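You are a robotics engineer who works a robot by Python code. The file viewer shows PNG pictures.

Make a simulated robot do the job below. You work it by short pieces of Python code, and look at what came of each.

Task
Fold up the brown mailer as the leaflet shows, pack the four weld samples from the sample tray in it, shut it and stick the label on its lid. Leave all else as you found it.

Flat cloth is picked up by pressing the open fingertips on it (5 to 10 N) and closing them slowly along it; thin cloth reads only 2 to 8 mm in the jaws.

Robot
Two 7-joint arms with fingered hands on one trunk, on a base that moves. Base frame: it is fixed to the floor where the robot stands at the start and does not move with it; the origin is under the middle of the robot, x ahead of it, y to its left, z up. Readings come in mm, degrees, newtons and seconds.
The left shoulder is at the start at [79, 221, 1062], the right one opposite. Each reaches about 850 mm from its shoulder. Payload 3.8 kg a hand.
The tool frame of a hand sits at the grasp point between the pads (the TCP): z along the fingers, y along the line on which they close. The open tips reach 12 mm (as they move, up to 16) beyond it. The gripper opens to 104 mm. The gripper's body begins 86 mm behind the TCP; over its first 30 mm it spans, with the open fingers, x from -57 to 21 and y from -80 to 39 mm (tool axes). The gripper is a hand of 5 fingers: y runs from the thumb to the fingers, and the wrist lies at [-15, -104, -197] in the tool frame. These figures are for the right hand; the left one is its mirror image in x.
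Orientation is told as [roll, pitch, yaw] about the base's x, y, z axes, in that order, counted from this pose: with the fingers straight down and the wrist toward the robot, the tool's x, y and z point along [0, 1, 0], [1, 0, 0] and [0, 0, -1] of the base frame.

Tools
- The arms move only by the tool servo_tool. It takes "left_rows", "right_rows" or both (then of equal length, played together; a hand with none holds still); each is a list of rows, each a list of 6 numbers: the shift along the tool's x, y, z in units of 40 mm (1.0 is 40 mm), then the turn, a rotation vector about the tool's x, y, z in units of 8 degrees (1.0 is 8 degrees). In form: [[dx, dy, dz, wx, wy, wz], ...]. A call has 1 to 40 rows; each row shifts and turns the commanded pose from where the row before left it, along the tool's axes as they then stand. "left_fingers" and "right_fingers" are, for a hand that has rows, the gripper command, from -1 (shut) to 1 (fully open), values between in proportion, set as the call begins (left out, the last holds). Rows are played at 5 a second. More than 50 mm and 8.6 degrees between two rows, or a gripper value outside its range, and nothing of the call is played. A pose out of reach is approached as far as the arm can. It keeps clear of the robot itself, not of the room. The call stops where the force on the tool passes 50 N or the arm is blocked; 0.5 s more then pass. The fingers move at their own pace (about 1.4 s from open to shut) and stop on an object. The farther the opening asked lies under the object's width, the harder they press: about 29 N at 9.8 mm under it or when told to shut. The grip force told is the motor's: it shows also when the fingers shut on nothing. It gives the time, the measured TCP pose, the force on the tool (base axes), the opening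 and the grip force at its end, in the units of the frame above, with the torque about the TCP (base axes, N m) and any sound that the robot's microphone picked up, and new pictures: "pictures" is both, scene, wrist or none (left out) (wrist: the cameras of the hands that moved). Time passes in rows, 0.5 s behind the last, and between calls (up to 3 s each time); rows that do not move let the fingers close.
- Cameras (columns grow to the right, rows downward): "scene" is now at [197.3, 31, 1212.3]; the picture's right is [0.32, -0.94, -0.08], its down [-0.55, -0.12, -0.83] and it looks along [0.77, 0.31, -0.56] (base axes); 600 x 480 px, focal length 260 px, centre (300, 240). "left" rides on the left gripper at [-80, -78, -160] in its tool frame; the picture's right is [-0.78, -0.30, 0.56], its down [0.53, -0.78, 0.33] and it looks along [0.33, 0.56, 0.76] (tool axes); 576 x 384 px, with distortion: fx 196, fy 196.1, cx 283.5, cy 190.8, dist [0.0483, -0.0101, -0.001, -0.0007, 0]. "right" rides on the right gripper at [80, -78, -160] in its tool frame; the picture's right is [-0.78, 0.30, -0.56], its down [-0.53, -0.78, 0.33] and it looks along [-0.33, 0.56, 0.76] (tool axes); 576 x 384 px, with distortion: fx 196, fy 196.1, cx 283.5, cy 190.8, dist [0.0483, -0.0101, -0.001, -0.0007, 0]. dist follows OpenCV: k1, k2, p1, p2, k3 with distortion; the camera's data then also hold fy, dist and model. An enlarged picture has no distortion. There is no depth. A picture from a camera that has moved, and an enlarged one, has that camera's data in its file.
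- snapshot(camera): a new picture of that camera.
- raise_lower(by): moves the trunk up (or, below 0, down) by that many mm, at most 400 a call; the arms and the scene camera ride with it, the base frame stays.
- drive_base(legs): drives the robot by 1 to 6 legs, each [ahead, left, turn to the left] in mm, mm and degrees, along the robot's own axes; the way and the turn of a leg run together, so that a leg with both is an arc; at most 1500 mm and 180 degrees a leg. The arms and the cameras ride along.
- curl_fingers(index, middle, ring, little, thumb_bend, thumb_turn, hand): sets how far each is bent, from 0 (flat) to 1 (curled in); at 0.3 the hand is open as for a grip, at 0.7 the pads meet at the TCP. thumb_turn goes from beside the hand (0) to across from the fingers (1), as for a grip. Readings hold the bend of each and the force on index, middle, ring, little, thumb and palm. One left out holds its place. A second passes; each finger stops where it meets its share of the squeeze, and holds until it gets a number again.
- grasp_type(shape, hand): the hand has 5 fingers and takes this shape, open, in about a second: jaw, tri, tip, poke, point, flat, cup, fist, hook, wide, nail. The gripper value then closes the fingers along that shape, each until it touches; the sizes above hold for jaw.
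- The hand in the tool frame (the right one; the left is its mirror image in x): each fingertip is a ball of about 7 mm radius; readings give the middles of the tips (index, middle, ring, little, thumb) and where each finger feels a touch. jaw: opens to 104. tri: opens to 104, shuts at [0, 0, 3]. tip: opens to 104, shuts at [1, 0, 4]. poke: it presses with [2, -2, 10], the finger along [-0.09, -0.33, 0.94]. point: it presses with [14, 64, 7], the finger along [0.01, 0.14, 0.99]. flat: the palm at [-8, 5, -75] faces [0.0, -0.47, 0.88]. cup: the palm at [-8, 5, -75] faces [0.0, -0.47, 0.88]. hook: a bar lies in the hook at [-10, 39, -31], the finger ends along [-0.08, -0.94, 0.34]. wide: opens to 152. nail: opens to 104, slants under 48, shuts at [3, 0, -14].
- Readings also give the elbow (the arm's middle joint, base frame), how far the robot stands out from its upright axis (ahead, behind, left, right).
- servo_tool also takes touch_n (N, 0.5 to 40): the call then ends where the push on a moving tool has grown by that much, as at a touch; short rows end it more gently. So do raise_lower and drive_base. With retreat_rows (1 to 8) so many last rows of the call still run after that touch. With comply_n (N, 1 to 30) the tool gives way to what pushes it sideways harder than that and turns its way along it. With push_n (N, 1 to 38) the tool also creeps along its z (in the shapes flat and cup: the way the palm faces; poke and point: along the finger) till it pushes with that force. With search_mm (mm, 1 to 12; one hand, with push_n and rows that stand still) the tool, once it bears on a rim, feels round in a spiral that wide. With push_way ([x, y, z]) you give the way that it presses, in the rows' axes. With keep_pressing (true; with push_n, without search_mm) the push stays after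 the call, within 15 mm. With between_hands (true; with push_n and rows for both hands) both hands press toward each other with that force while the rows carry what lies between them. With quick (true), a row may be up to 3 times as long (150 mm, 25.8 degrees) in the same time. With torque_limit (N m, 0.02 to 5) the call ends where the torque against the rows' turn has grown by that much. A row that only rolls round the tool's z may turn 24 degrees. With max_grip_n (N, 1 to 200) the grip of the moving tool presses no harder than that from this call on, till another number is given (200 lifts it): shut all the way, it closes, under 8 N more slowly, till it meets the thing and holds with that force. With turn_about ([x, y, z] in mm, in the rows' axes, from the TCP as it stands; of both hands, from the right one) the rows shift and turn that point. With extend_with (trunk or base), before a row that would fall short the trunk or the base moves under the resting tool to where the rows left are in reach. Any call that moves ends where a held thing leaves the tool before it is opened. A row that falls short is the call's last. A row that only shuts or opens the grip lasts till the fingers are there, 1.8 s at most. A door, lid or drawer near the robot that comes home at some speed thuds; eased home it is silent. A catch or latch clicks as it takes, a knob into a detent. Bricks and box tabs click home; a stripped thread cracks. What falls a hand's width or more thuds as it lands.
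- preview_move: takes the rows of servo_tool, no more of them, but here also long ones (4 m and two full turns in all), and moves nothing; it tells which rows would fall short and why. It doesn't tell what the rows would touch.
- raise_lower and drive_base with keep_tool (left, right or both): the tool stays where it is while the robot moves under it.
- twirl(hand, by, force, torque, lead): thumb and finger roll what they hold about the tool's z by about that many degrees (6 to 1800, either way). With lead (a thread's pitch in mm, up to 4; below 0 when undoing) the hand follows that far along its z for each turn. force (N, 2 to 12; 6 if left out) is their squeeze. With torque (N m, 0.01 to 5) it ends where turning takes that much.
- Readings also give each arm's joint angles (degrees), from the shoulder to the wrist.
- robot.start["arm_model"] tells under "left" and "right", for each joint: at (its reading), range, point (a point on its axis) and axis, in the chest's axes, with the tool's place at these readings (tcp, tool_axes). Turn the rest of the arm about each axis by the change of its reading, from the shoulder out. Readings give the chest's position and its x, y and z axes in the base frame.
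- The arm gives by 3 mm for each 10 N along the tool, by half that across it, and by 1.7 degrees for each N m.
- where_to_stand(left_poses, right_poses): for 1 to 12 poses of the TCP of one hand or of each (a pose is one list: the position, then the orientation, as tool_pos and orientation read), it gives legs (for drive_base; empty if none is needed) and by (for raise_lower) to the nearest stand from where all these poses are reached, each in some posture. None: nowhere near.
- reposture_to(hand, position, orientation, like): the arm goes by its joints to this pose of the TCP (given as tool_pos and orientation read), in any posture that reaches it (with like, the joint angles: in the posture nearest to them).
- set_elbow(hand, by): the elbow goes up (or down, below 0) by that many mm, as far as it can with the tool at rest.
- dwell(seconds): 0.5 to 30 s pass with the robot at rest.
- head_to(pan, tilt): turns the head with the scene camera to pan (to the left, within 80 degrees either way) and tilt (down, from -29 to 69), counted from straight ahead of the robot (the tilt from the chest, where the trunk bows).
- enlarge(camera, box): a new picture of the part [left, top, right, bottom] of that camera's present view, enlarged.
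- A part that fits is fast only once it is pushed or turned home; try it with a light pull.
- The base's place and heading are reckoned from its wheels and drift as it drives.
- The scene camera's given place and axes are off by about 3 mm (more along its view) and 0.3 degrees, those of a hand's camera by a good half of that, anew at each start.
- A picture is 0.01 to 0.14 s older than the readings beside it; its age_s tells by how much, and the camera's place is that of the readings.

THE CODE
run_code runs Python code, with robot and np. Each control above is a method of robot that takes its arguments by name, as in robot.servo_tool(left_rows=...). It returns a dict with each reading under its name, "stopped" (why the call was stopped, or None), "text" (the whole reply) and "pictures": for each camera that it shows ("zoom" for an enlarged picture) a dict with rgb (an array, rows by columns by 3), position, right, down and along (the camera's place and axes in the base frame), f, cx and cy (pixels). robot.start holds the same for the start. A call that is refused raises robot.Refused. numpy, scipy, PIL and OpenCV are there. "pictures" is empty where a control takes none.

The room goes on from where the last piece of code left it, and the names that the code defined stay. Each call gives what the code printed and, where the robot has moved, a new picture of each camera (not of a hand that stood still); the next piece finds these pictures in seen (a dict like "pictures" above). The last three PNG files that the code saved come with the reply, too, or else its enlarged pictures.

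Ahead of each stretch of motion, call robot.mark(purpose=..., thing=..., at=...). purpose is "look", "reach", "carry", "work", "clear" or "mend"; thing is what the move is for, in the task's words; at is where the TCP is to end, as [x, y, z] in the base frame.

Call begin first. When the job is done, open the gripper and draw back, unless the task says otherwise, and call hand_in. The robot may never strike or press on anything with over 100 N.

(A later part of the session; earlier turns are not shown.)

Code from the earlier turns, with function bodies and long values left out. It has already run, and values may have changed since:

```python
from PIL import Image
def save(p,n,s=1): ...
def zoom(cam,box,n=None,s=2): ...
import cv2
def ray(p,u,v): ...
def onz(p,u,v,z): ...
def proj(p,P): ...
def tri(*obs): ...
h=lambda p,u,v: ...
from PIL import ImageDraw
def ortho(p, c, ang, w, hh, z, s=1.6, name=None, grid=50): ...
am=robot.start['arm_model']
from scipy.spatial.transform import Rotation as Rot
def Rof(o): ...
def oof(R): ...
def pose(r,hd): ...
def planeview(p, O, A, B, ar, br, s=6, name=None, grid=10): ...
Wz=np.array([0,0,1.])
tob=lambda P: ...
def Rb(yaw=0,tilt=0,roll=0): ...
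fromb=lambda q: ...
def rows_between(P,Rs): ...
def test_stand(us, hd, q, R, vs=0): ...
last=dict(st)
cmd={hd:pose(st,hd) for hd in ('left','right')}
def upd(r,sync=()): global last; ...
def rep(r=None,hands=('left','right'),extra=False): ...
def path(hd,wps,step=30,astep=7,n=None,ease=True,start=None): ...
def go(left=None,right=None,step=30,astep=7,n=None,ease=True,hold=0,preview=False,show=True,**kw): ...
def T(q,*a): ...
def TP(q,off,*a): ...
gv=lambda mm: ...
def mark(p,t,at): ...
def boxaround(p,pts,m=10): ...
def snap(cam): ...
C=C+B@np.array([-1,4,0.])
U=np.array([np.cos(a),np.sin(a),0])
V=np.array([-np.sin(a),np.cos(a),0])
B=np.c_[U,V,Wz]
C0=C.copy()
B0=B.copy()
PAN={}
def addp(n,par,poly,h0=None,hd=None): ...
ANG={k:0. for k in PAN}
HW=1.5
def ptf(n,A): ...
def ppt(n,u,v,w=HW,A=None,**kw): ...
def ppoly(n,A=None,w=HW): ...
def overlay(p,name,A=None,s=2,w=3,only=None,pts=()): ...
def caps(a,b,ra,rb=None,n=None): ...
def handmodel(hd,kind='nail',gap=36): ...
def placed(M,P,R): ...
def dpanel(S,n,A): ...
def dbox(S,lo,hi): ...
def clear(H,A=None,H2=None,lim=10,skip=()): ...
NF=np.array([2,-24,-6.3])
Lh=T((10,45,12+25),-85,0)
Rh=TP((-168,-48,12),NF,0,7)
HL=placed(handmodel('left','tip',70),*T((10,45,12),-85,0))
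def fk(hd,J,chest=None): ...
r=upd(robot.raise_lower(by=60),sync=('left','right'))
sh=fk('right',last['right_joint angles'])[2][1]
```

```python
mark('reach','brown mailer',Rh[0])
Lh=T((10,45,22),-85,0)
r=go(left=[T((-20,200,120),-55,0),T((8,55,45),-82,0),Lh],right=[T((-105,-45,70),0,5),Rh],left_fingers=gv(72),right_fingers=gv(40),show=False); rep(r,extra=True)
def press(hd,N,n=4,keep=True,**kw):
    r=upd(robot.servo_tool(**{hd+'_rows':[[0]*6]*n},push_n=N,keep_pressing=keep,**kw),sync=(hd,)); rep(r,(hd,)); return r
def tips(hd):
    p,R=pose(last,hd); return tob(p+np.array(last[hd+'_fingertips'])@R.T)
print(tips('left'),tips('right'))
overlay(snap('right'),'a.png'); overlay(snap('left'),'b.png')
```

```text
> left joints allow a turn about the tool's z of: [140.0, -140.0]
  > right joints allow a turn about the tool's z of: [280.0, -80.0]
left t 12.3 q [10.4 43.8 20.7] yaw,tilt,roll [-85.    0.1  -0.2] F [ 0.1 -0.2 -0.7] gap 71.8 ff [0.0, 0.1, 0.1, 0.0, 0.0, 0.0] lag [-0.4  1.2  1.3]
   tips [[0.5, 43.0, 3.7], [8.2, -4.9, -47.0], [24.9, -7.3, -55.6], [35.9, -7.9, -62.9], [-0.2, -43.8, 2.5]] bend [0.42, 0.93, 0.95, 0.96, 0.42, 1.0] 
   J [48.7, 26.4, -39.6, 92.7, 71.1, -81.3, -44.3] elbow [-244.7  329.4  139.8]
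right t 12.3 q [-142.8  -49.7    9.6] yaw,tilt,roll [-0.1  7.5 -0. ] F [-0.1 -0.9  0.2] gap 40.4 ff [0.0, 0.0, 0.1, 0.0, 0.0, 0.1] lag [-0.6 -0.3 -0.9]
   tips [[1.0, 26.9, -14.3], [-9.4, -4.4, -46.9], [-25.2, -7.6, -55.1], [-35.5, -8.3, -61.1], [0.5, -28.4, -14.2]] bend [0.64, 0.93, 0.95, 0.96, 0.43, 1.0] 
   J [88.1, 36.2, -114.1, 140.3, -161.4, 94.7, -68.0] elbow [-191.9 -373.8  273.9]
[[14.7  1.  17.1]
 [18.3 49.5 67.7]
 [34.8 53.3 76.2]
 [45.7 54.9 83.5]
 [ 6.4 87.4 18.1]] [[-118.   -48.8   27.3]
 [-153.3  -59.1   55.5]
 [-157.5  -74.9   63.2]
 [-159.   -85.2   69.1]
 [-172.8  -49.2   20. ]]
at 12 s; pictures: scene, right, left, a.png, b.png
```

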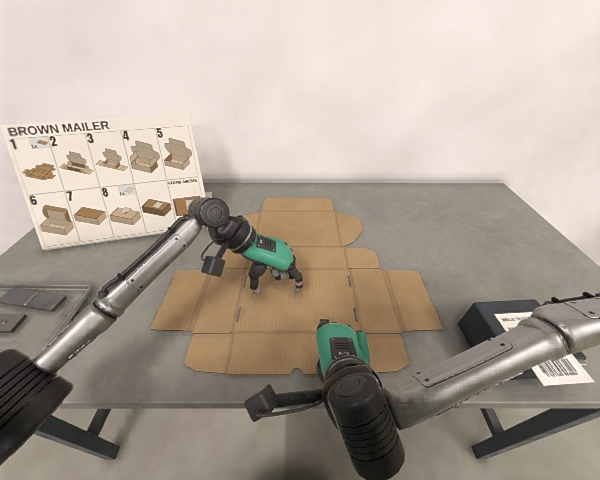

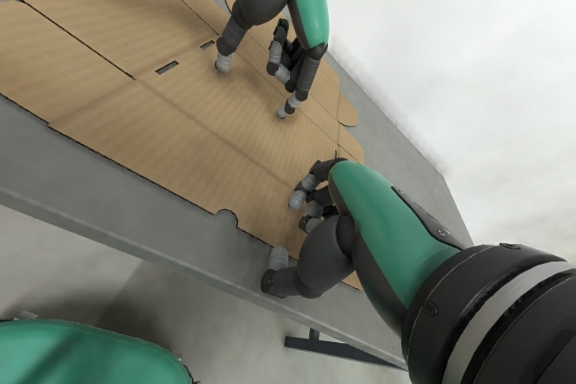

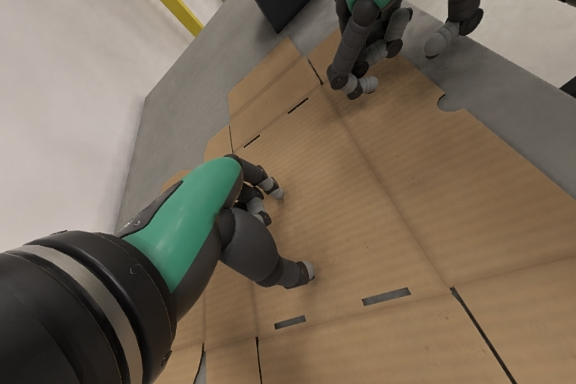

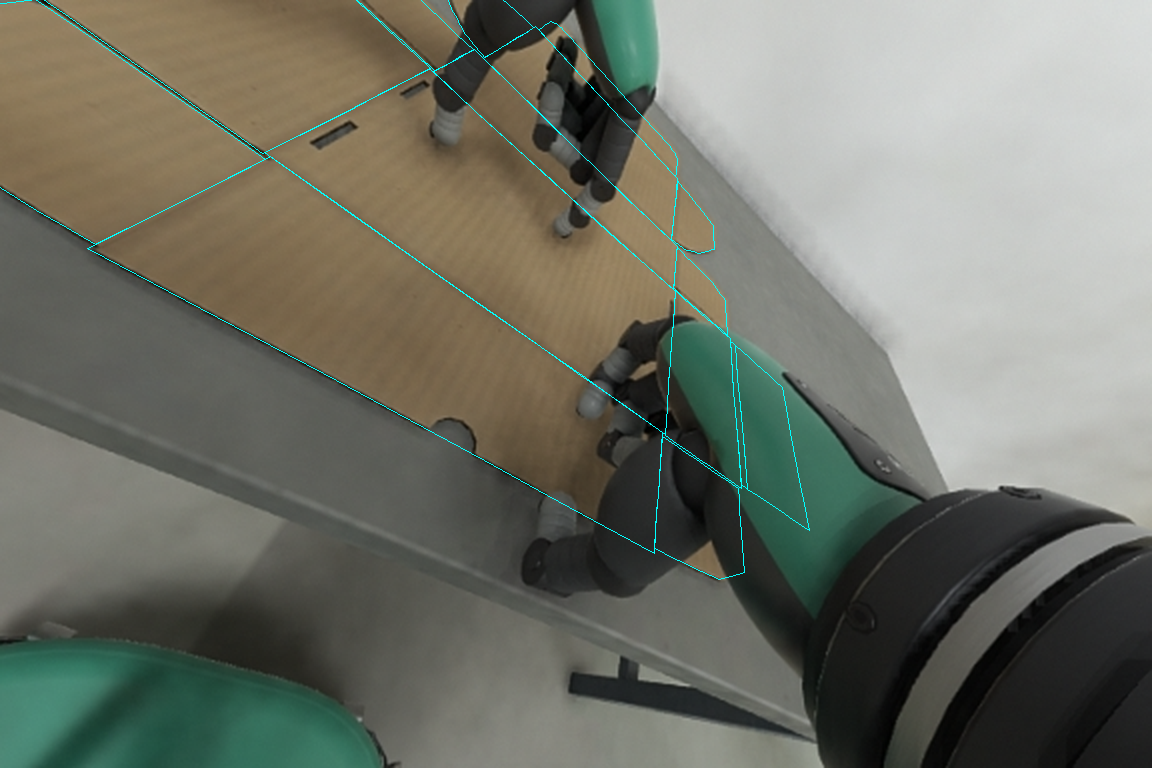

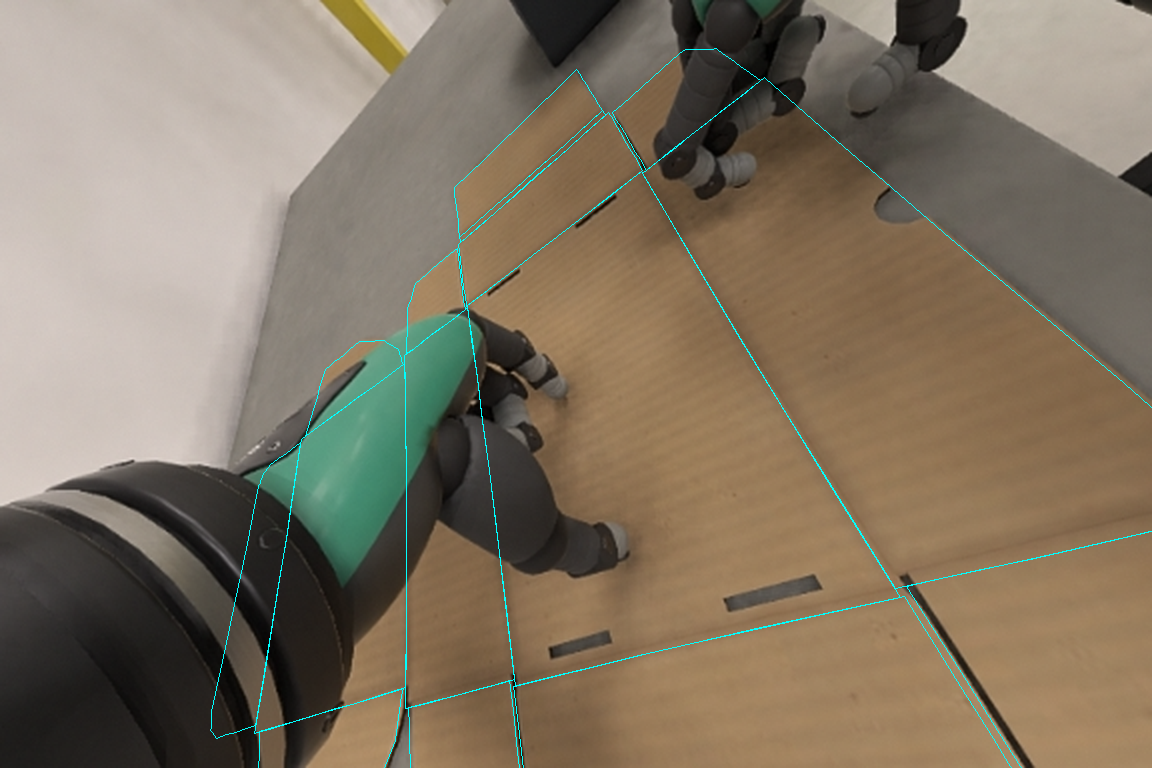

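```python
def shift(hd,d,R=None):
    return (cmd[hd][0]+B@np.array(d,float),cmd[hd][1] if R is None else R)
mark('work','brown mailer',fromb((10,45,12)))
r=go(left=[shift('left',(0,0,-14))],n=4,ease=False,touch_n=5); print(tips('left')[[0,4]])
press('left',18); print(tips('left')[[0,4]])
mark('reach','front wall of the brown mailer',fromb((-142,-48,0)))
r=go(right=[shift('right',(0,0,-16))],n=6,ease=False,touch_n=2); print(tips('right')[[0,4]], last['right_fingertips'])
sl=snap('left'); zoom('left',boxaround(sl,fromb(tips('right')[4]),28),'a.png')
```

```text
STOPPED stopped in row 4 (left hand): the force on the tool changed by as much as was asked; the commanded pose now lies on the row's line, as far along as the tool got
  > left joints allow a turn about the tool's z of: [140.0, -140.0]
  > stopped in row 4 (left hand): the force on the tool changed by as much as was asked; the commanded pose now lies on the row's line, as far along as the tool got
left t 13.6 q [ 9.5 45.  16.6] yaw,tilt,roll [-84.9   0.1  -0.1] F [ 0.3 -0.2  0.7] gap 71.7 ff [0.8, 0.0, 0.1, 0.0, 0.3, 0.0] lag [0. 0. 0.]
[[13.9  2.2 13. ]
 [ 5.4 88.6 14. ]]
  > left joints allow a turn about the tool's z of: [140.0, -140.0]
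left t 14.6 q [ 9.  44.8 16. ] yaw,tilt,roll [-85.1   0.2   0.2] F [-2.4  1.1 18.4] gap 71.6 ff [8.4, 0.0, 0.0, 0.0, 9.4, 0.1] lag [0. 0. 0.]
[[12.2  2.7 11.6]
 [ 4.4 90.3 12.4]]
STOPPED stopped in row 6 (right hand): the force on the tool changed by as much as was asked; the commanded pose now lies on the row's line, as far along as the tool got
  > right joints allow a turn about the tool's z of: [280.0, -20.0]
  > stopped in row 6 (right hand): the force on the tool changed by as much as was asked; the commanded pose now lies on the row's line, as far along as the tool got
right t 16.3 q [-143.7  -50.    -1.2] yaw,tilt,roll [-0.1  7.5 -0. ] F [ 0.1 -0.1 -0.6] gap 40.4 ff [0.0, 0.0, 0.0, 0.0, 0.0, 0.1] lag [0. 0. 0.]
[[-118.9  -49.1   16.5]
 [-173.8  -49.5    9.2]] [[1.0, 26.9, -14.3], [-9.4, -4.4, -46.9], [-25.2, -7.6, -55.1], [-35.5, -8.3, -61.1], [0.5, -28.4, -14.2]]
at 16 s; pictures: scene, right, left, a.png
```

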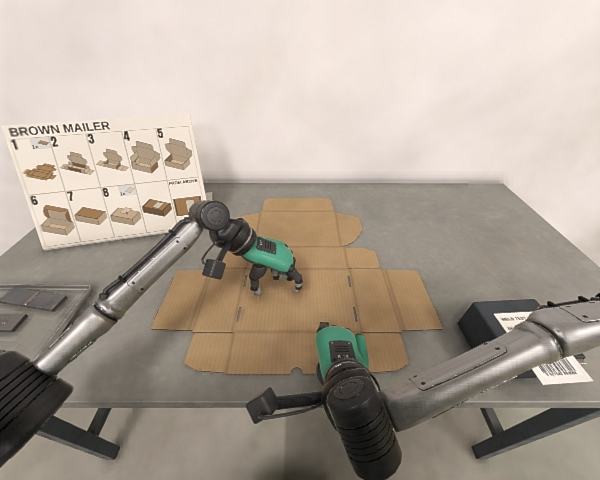

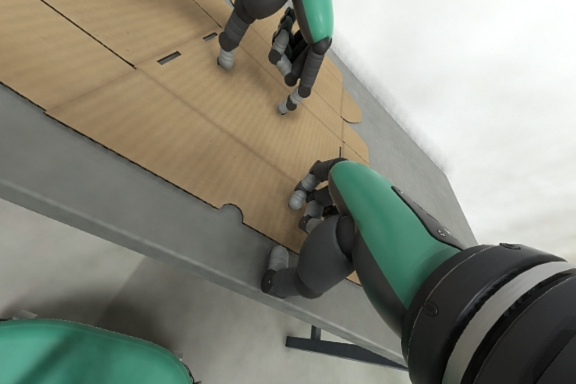

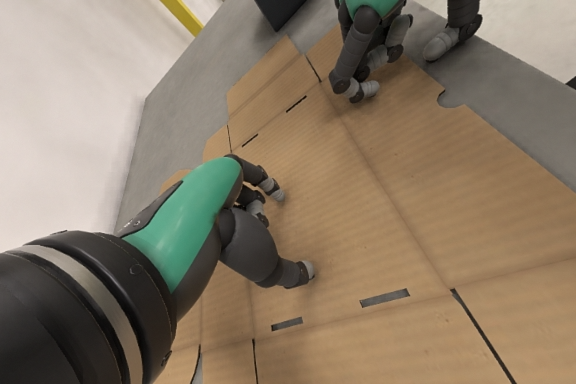

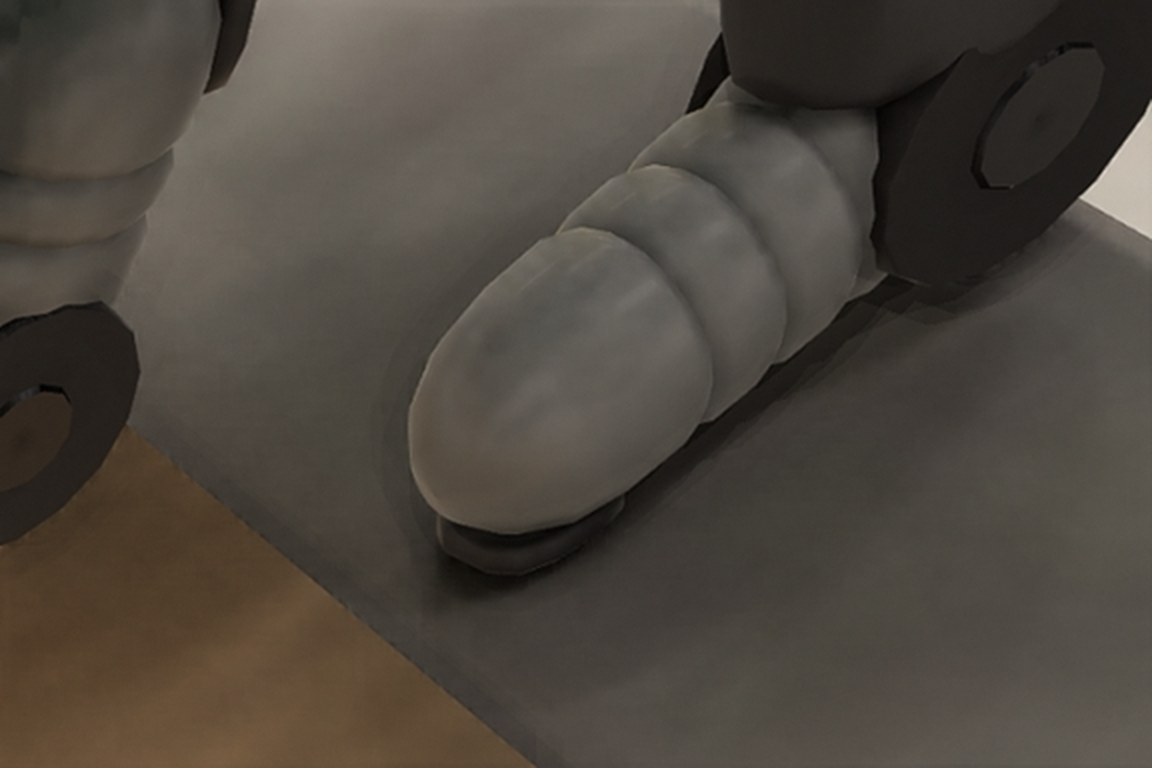

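```python
mark('work','front wall of the brown mailer',fromb((-128,-50,0)))
r=go(right=[shift('right',(16,0,-0.6))],n=8,ease=False,touch_n=5); print(tips('right')[[0,4]], last['right_fingertips']); rep(r,('left',))
sl=snap('left'); zoom('left',boxaround(sl,fromb(tips('right')[4]),28),'a.png')
```

```text
STOPPED stopped in row 7 (right hand): the force on the tool changed by as much as was asked; the commanded pose now lies on the row's line, as far along as the tool got
  > right joints allow a turn about the tool's z of: [280.0, -20.0]
  > stopped in row 7 (right hand): the force on the tool changed by as much as was asked; the commanded pose now lies on the row's line, as far along as the tool got
right t 18.2 q [-134.8  -51.    -0.6] yaw,tilt,roll [-0.1  7.5 -0. ] F [-2.2 -0.7  2.3] gap 40.5 ff [0.1, 0.1, 0.1, 0.1, 2.8, 0.0] lag [0. 0. 0.]
[[-110.   -50.1   17.1]
 [-164.8  -50.5    9.8]] [[1.0, 26.9, -14.3], [-9.4, -4.4, -46.9], [-25.2, -7.6, -55.1], [-35.5, -8.3, -61.1], [0.5, -28.4, -14.2]]
STOPPED stopped in row 7 (right hand): the force on the tool changed by as much as was asked; the commanded pose now lies on the row's line, as far along as the tool got
  > right joints allow a turn about the tool's z of: [280.0, -20.0]
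  > stopped in row 7 (right hand): the force on the tool changed by as much as was asked; the commanded pose now lies on the row's line, as far along as the tool got
left t 18.2 q [10.  42.5 17. ] yaw,tilt,roll [-85.    0.4   0.1] F [-0.7 -0.8 17.8] gap 71.7 ff [8.7, 0.1, 0.1, 0.1, 9.7, 0.0] lag [-1.   2.2 -1. ]
at 18 s; pictures: scene, right, a.png
```

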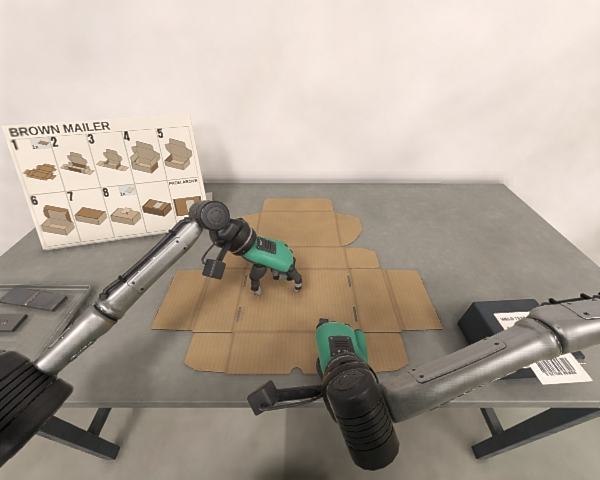

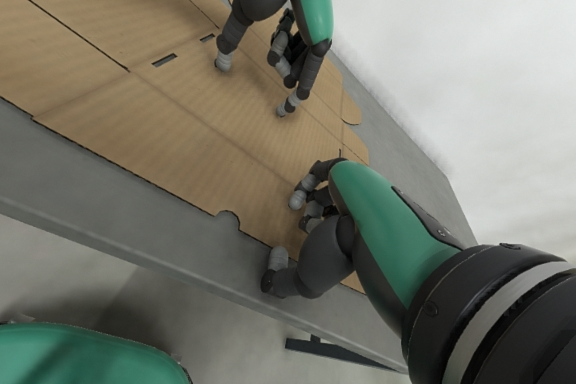

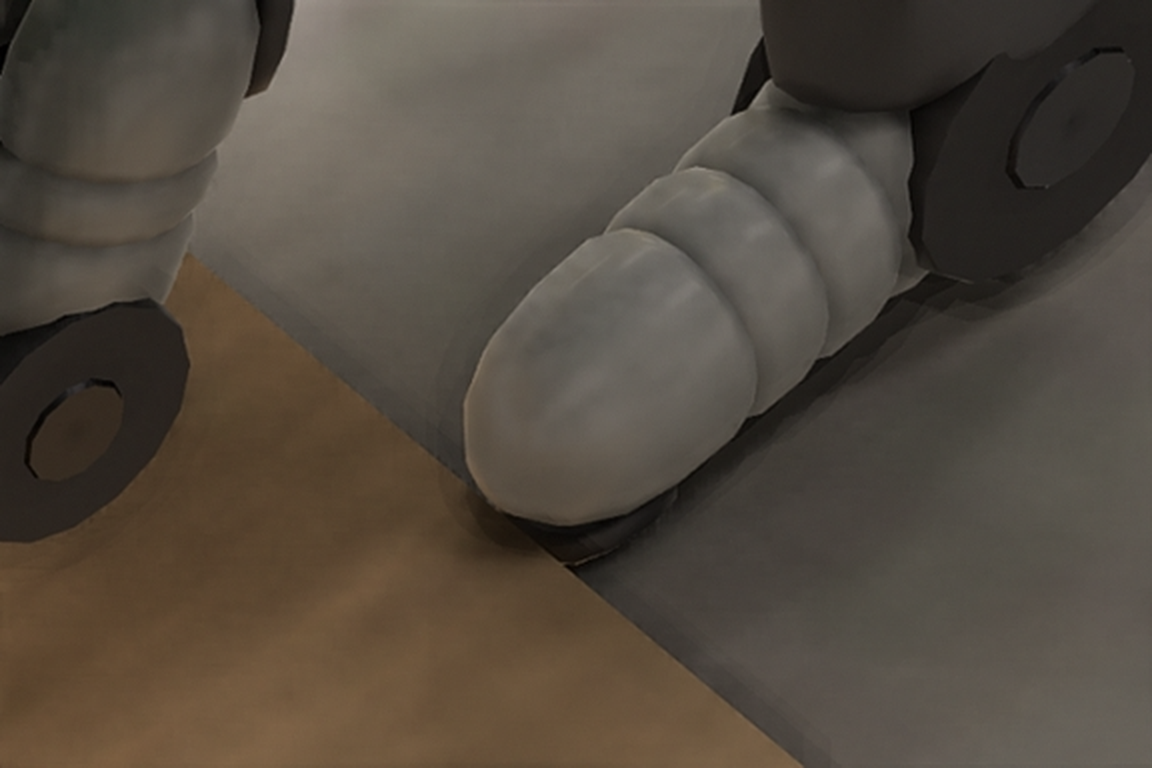

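```python
print([l for l in r['text'].split('\n') if 'touch' in l])
R_=cmd['right'][1]; way=R_.T@U
r=upd(robot.servo_tool(right_rows=[[0]*6]*3,push_n=6,push_way=[float(x) for x in way],keep_pressing=True),sync=('right',)); rep(r,('right',)); print(tips('right')[4]); print([l for l in r['text'].split('\n') if 'touch' in l])
arc=[shift('right',(79*(1-np.cos(t)),0,79*np.sin(t))) for t in np.radians([4,8,12,16])]
r=go(right=arc,n=6,ease=False,push_n=6,push_way=[float(x) for x in way],keep_pressing=True); upd(r,sync=('right',)); print(tips('right')[4]);print([l for l in r['text'].split('\n') if 'touch' in l])
sl=snap('left'); zoom('left',boxaround(sl,fromb(tips('right')[4]),45),'a.png')
```

```text
['left_touch: [[-2.9, 43.0, 12.5], -, -, -, [-3.2, -48.4, 11.0]]', 'right_touch: [-, -, -, -, [-3.2, -28.2, -7.3]]']
  > right joints allow a turn about the tool's z of: [280.0, -20.0]
right t 19.3 q [-135.9  -52.2    0.1] yaw,tilt,roll [-0.1  7.3  0. ] F [-6.1 -0.7  3.1] gap 40.5 ff [0.1, 0.0, 0.0, 0.1, 6.5, 0.1] lag [0. 0. 0.]
[-166.7  -49.7   11. ]
['left_touch: [[-2.5, 44.0, 11.3], -, -, -, [-3.3, -49.1, 11.2]]', 'right_touch: [-, -, -, -, [-2.2, -24.2, -6.8]]']
  > right joints allow a turn about the tool's z of: [280.0, -80.0]
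right t 21.0 q [-128.   -49.1   22.1] yaw,tilt,roll [-0.2  7.5 -0. ] F [-0.1 -0.5  0.2] gap 40.2 ff [0.0, 0.0, 0.0, 0.0, 0.0, 0.1] lag [-4.9 -3.1 -0.2]
[-157.7  -47.1   33.6]
['left_touch: [[-2.8, 41.8, 12.5], -, -, -, [-4.0, -48.3, 11.4]]']
at 21 s; pictures: scene, right, a.png
```

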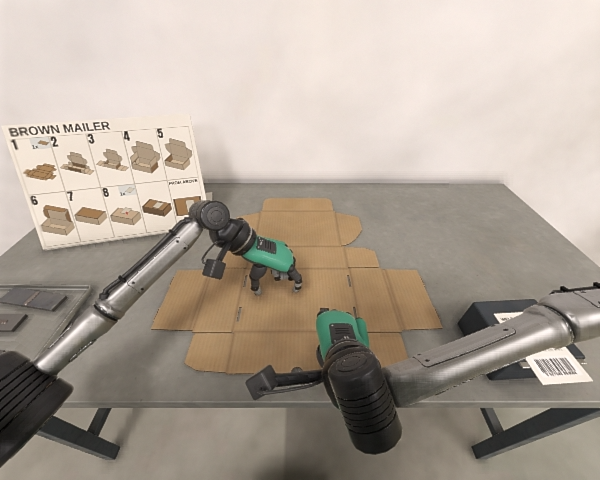

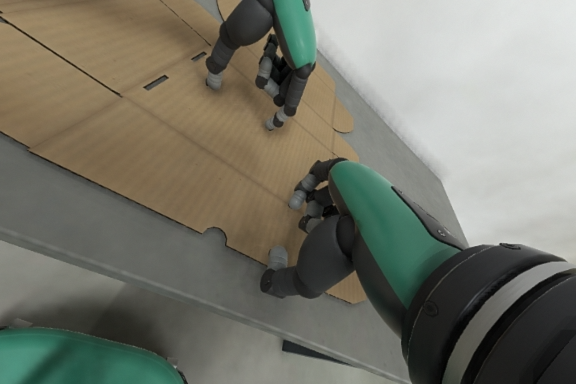

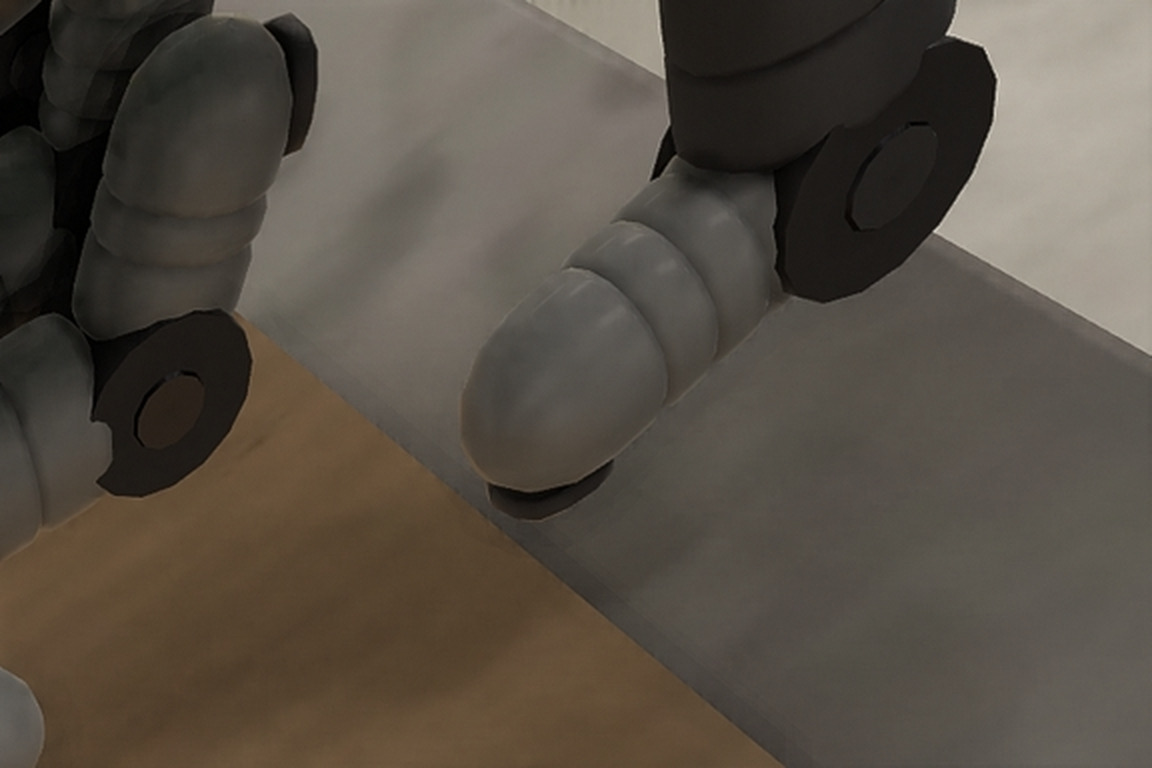

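```python
pR,RR=pose(last,'right'); tc=pR+RR@np.array(last['right_fingertips'][4])
sl=snap('left'); Za=zoom('left',boxaround(sl,tc,35))
print('cam rel',(Za['position']-tc)@B)
planeview(Za,tc,U,-Wz,(-35,20),(-20,20),20,'a.png',5)
sr=snap('right'); Zb=zoom('right',boxaround(sr,tc,40),'b.png')
Zc=zoom('right',[100,150,260,270]); overlay(Zc,'c.png',only=['front'])
```

```text
cam rel [ 79.3 160.8 142.2]
at 21 s; pictures: a.png, b.png, c.png
```

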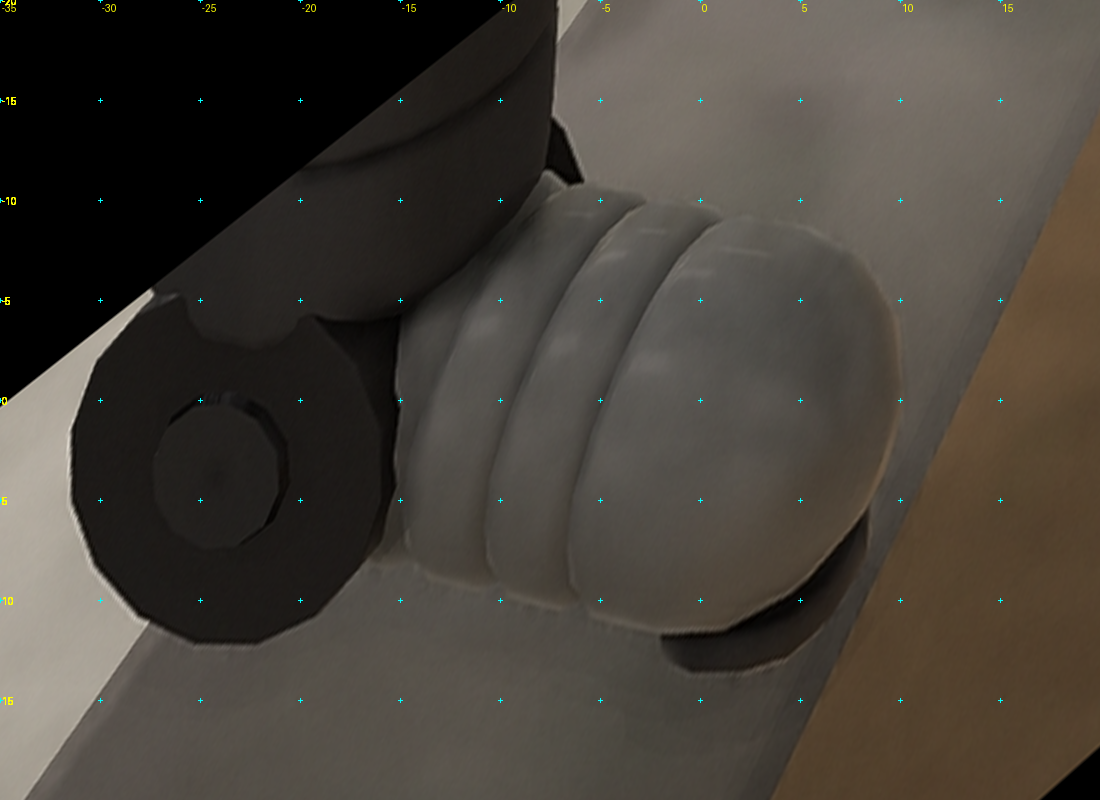

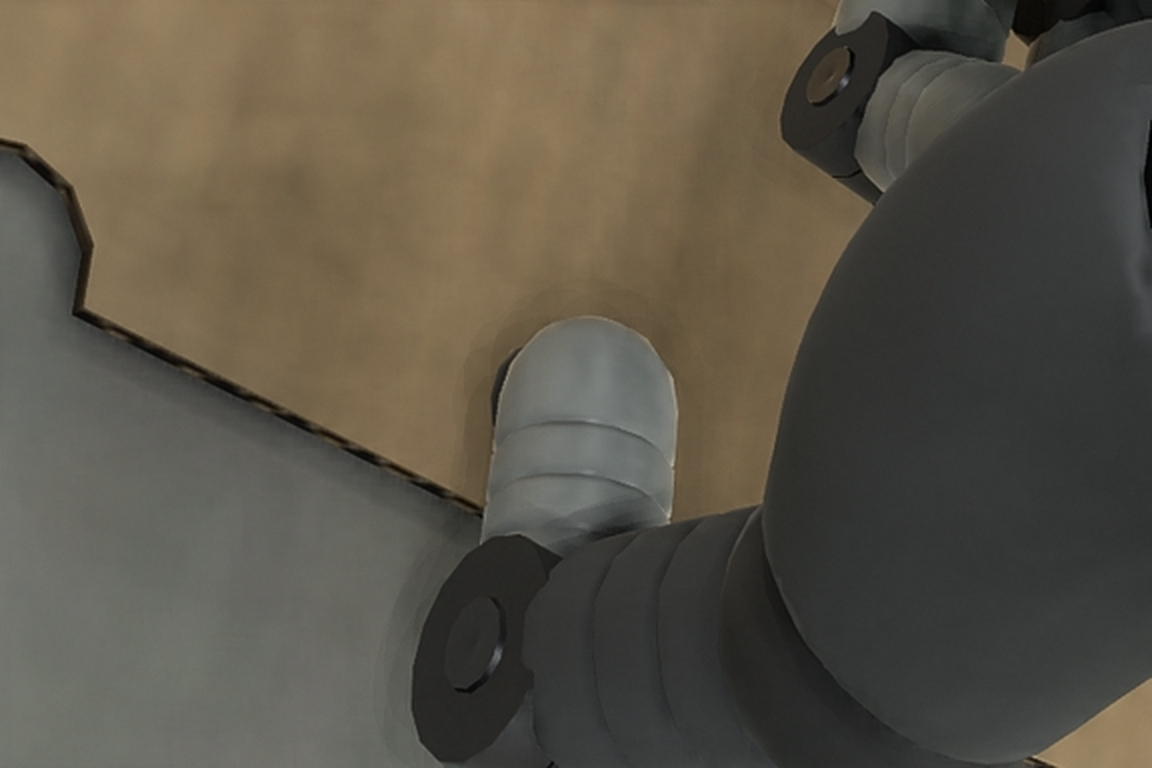

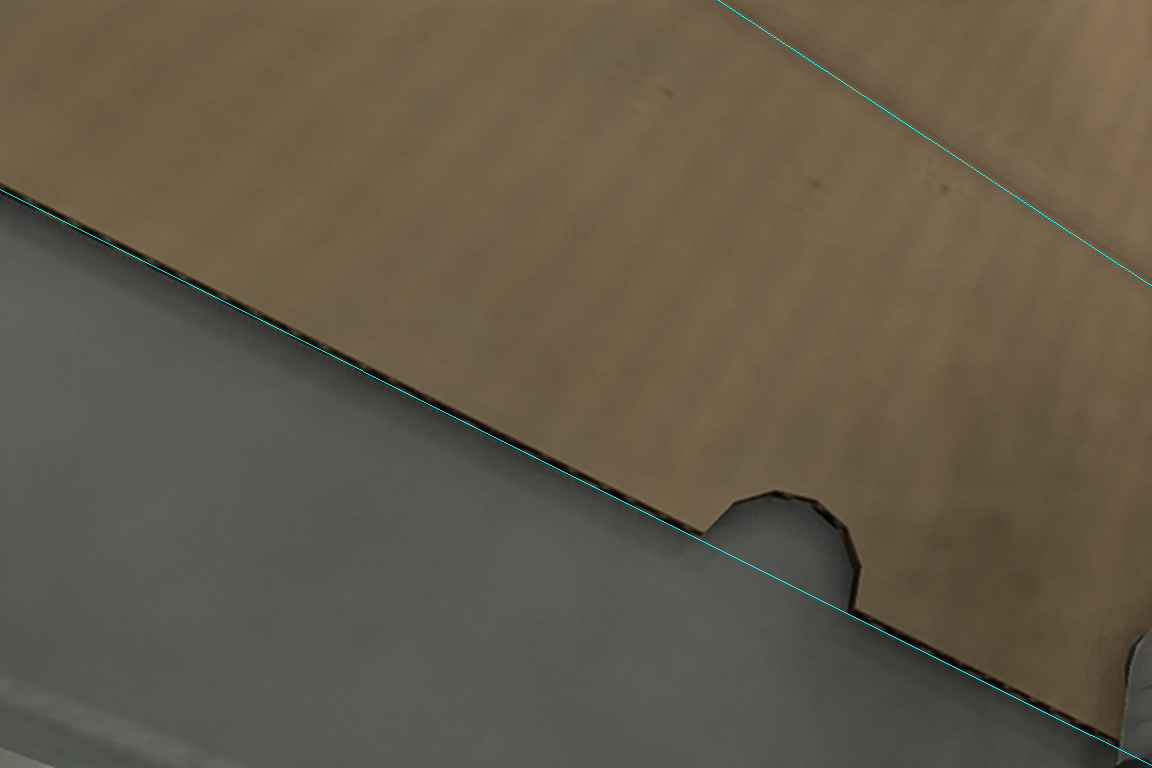

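```python
TH=np.array([0.5,-28.4,-14.2])
mark('mend','front wall of the brown mailer',TP((-166,-48,10),TH,0,15)[0])
r=go(right=[TP((-170,-48,24),TH,0,12),TP((-171,-48,13),TH,0,15)],n=4); print(tips('right')[4])
r=go(right=[shift('right',(0,0,-7))],n=4,ease=False,touch_n=2); print(tips('right')[4]); print([l for l in r['text'].split('\n') if 'right_touch' in l])
r=go(right=[shift('right',(10,0,0))],n=7,ease=False,touch_n=6); print(tips('right')[4]); print([l for l in r['text'].split('\n') if 'right_touch' in l])
sl=snap('left'); zoom('left',boxaround(sl,fromb(tips('right')[4]),28),'a.png')
```

```text
> right joints allow a turn about the tool's z of: [280.0, -10.0]
right t 22.4 q [-140.3  -49.5    6.4] yaw,tilt,roll [ 0.2 14.9 -0.3] F [ 0.3 -0.3 -0.1] gap 40.2 ff [0.1, 0.0, 0.0, 0.0, 0.1, 0.0] lag [0.4 1.  0.2]
[-171.3  -47.6   14. ]
STOPPED stopped in row 3 (right hand): the force on the tool changed by as much as was asked; the commanded pose now lies on the row's line, as far along as the tool got
  > right joints allow a turn about the tool's z of: [280.0, -10.0]
  > stopped in row 3 (right hand): the force on the tool changed by as much as was asked; the commanded pose now lies on the row's line, as far along as the tool got
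right t 23.4 q [-139.4  -49.2    4.5] yaw,tilt,roll [ 0.1 14.8 -0. ] F [-0.6  0.5  0.6] gap 40.3 ff [0.0, 0.0, 0.0, 0.0, 0.5, 0.0] lag [0. 0. 0.]
[-171.1  -47.4   11.6]
['right_touch: [-, -, -, -, [-0.5, -51.5, -11.9]]']
STOPPED stopped in row 7 (right hand): the force on the tool changed by as much as was asked; the commanded pose now lies on the row's line, as far along as the tool got
  > right joints allow a turn about the tool's z of: [280.0, -10.0]
  > stopped in row 7 (right hand): the force on the tool changed by as much as was asked; the commanded pose now lies on the row's line, as far along as the tool got
right t 25.5 q [-134.1  -51.1    6.2] yaw,tilt,roll [ 0.2 14.6 -0.1] F [-4.4 -1.5  0.4] gap 40.4 ff [0.0, 0.1, 0.0, 0.1, 4.0, 0.0] lag [0. 0. 0.]
[-164.9  -48.9   13.8]
['right_touch: [-, -, -, -, [-1.0, -22.7, -7.5]]']
at 26 s; pictures: scene, right, a.png
```

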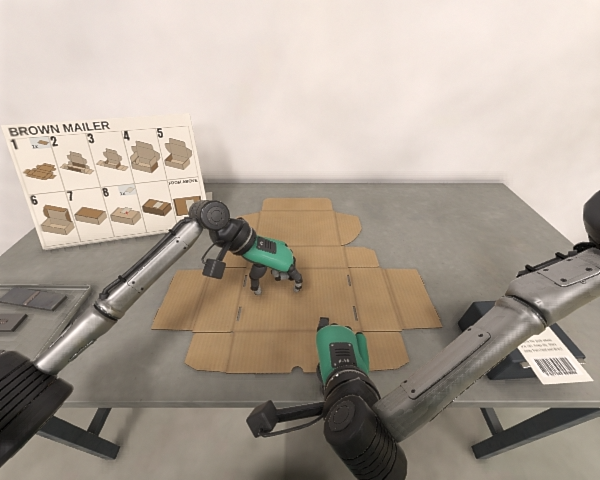

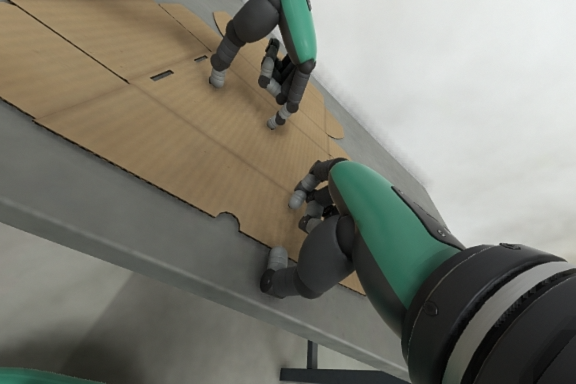

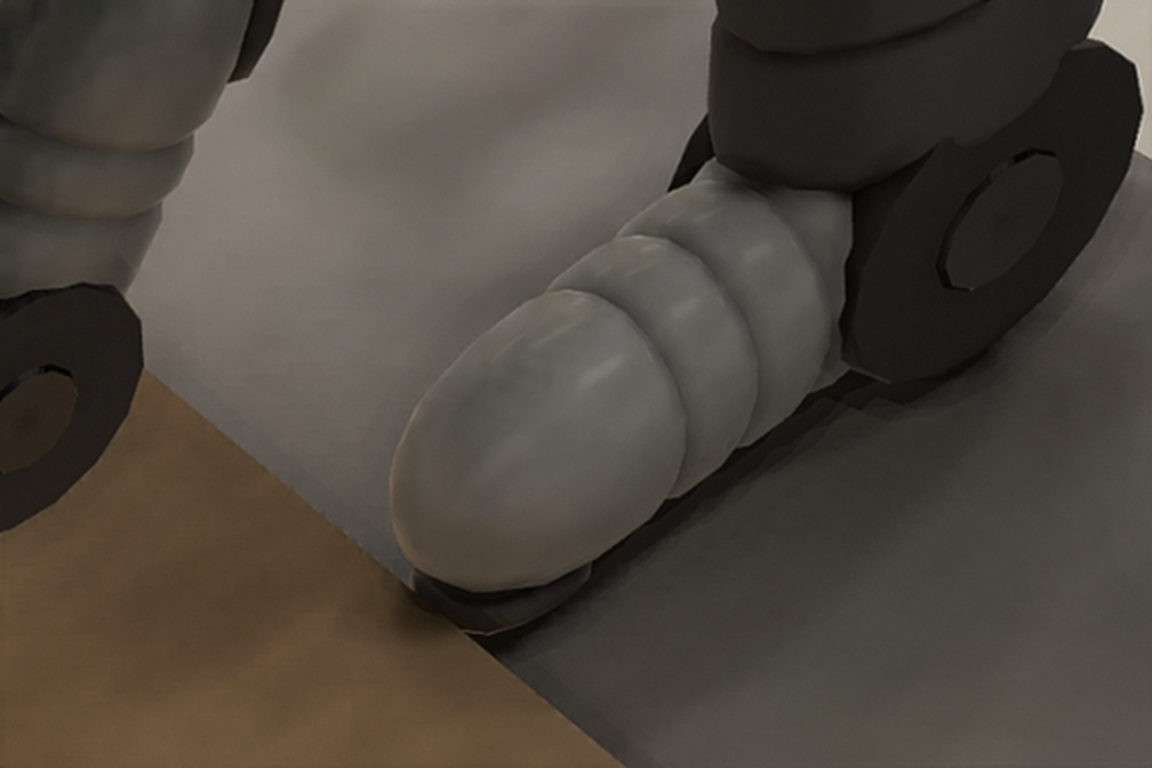

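```python
def touches(r): print([l for l in r['text'].split('\n') if '_touch' in l])
mark('work','front wall of the brown mailer',fromb((-130,-50,20)))
way=[float(x) for x in cmd['right'][1].T@U]
r=go(right=[shift('right',(0.8,0,0)),shift('right',(1.0,0,3)),shift('right',(1.3,0,7))],n=8,ease=False,hold=1,push_n=7,push_way=way,keep_pressing=True); upd(r,sync=('right',)); print(tips('right')[4]);touches(r)
sl=snap('left'); zoom('left',boxaround(sl,fromb(tips('right')[4]),35),'a.png')
```

```text
> right joints allow a turn about the tool's z of: [280.0, -10.0]
right t 27.8 q [-129.   -50.2   10.6] yaw,tilt,roll [ 0.2 14.7 -0.1] F [-0.3  0.2  0.1] gap 40.3 ff [0.1, 0.0, 0.0, 0.0, 0.0, 0.1] lag [-3.8 -0.8  2.6]
[-159.8  -48.1   18.1]
['left_touch: [[-2.7, 42.9, 11.1], -, -, -, [-4.7, -47.9, 11.4]]']
at 28 s; pictures: scene, right, a.png
```

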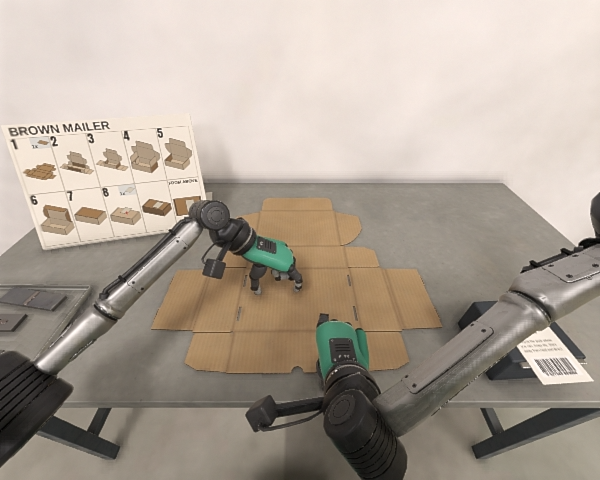

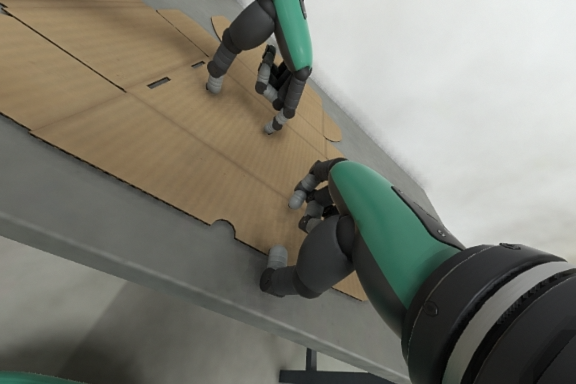

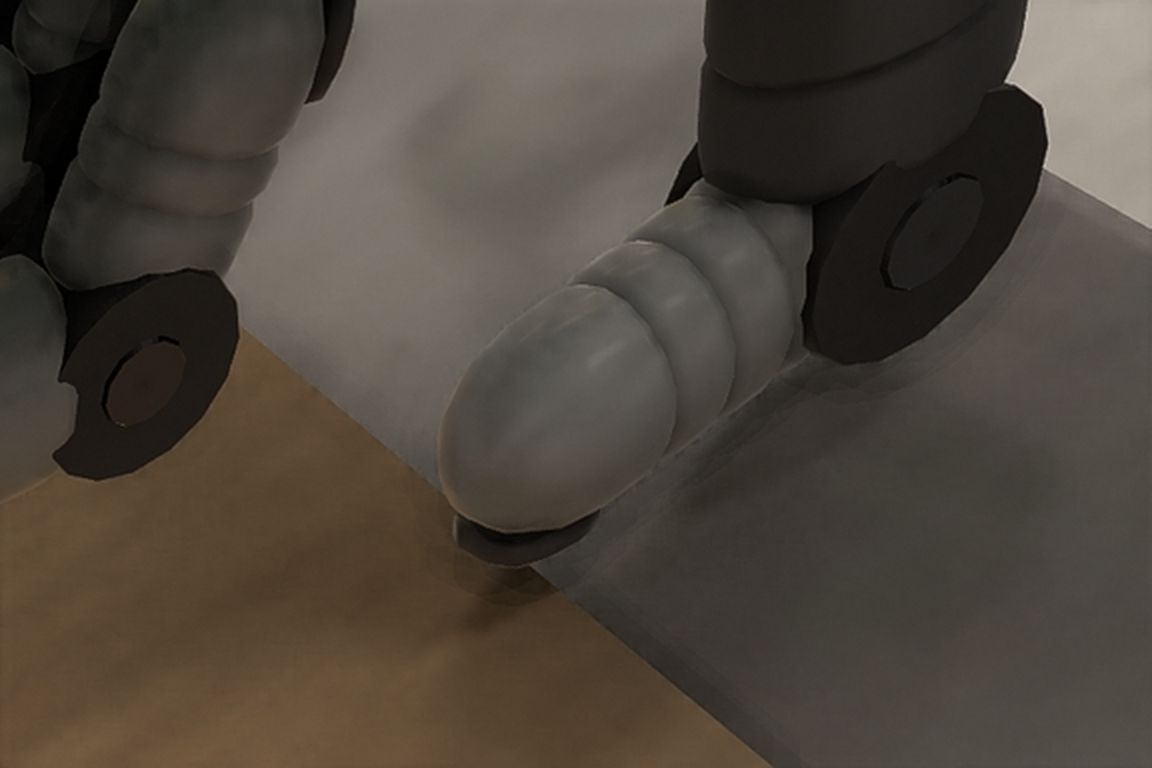

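```python
mark('carry','brown mailer',fromb((-70,45,12)))
r=upd(robot.drive_base(legs=[[-80,0,0]]),sync=('left','right')); rep(r); print(last['robot x, y, heading'])
def setbox(du,dv,dang=0):
    global C,B,U,V
    C=C0+B0@np.array([du,dv,0.]); B=B0@Rot.from_euler('z',dang,degrees=True).as_matrix(); U=B[:,0]; V=B[:,1]
setbox(-80,0)
overlay(snap('right'),'a.png'); overlay(snap('left'),'b.png'); overlay(snap('scene'),'c.png')
```

```text
left t 29.4 q [-71.3  41.5  15.9] yaw,tilt,roll [-85.5   0.4   0.3] F [-3.1  0.7 18.2] gap 71.4 ff [9.9, 0.0, 0.1, 0.0, 7.2, 0.0] lag [0. 0. 0.]
right t 29.4 q [-211.2  -51.2   10.2] yaw,tilt,roll [ 0.1 15.  -0.1] F [ 0.6 -0.  -0.2] gap 40.3 ff [0.0, 0.0, 0.0, 0.1, 0.0, 0.0] lag [0. 0. 0.]
[122.5, 235.4, 11.0]
at 29 s; pictures: scene, right, left, a.png, b.png, c.png
```

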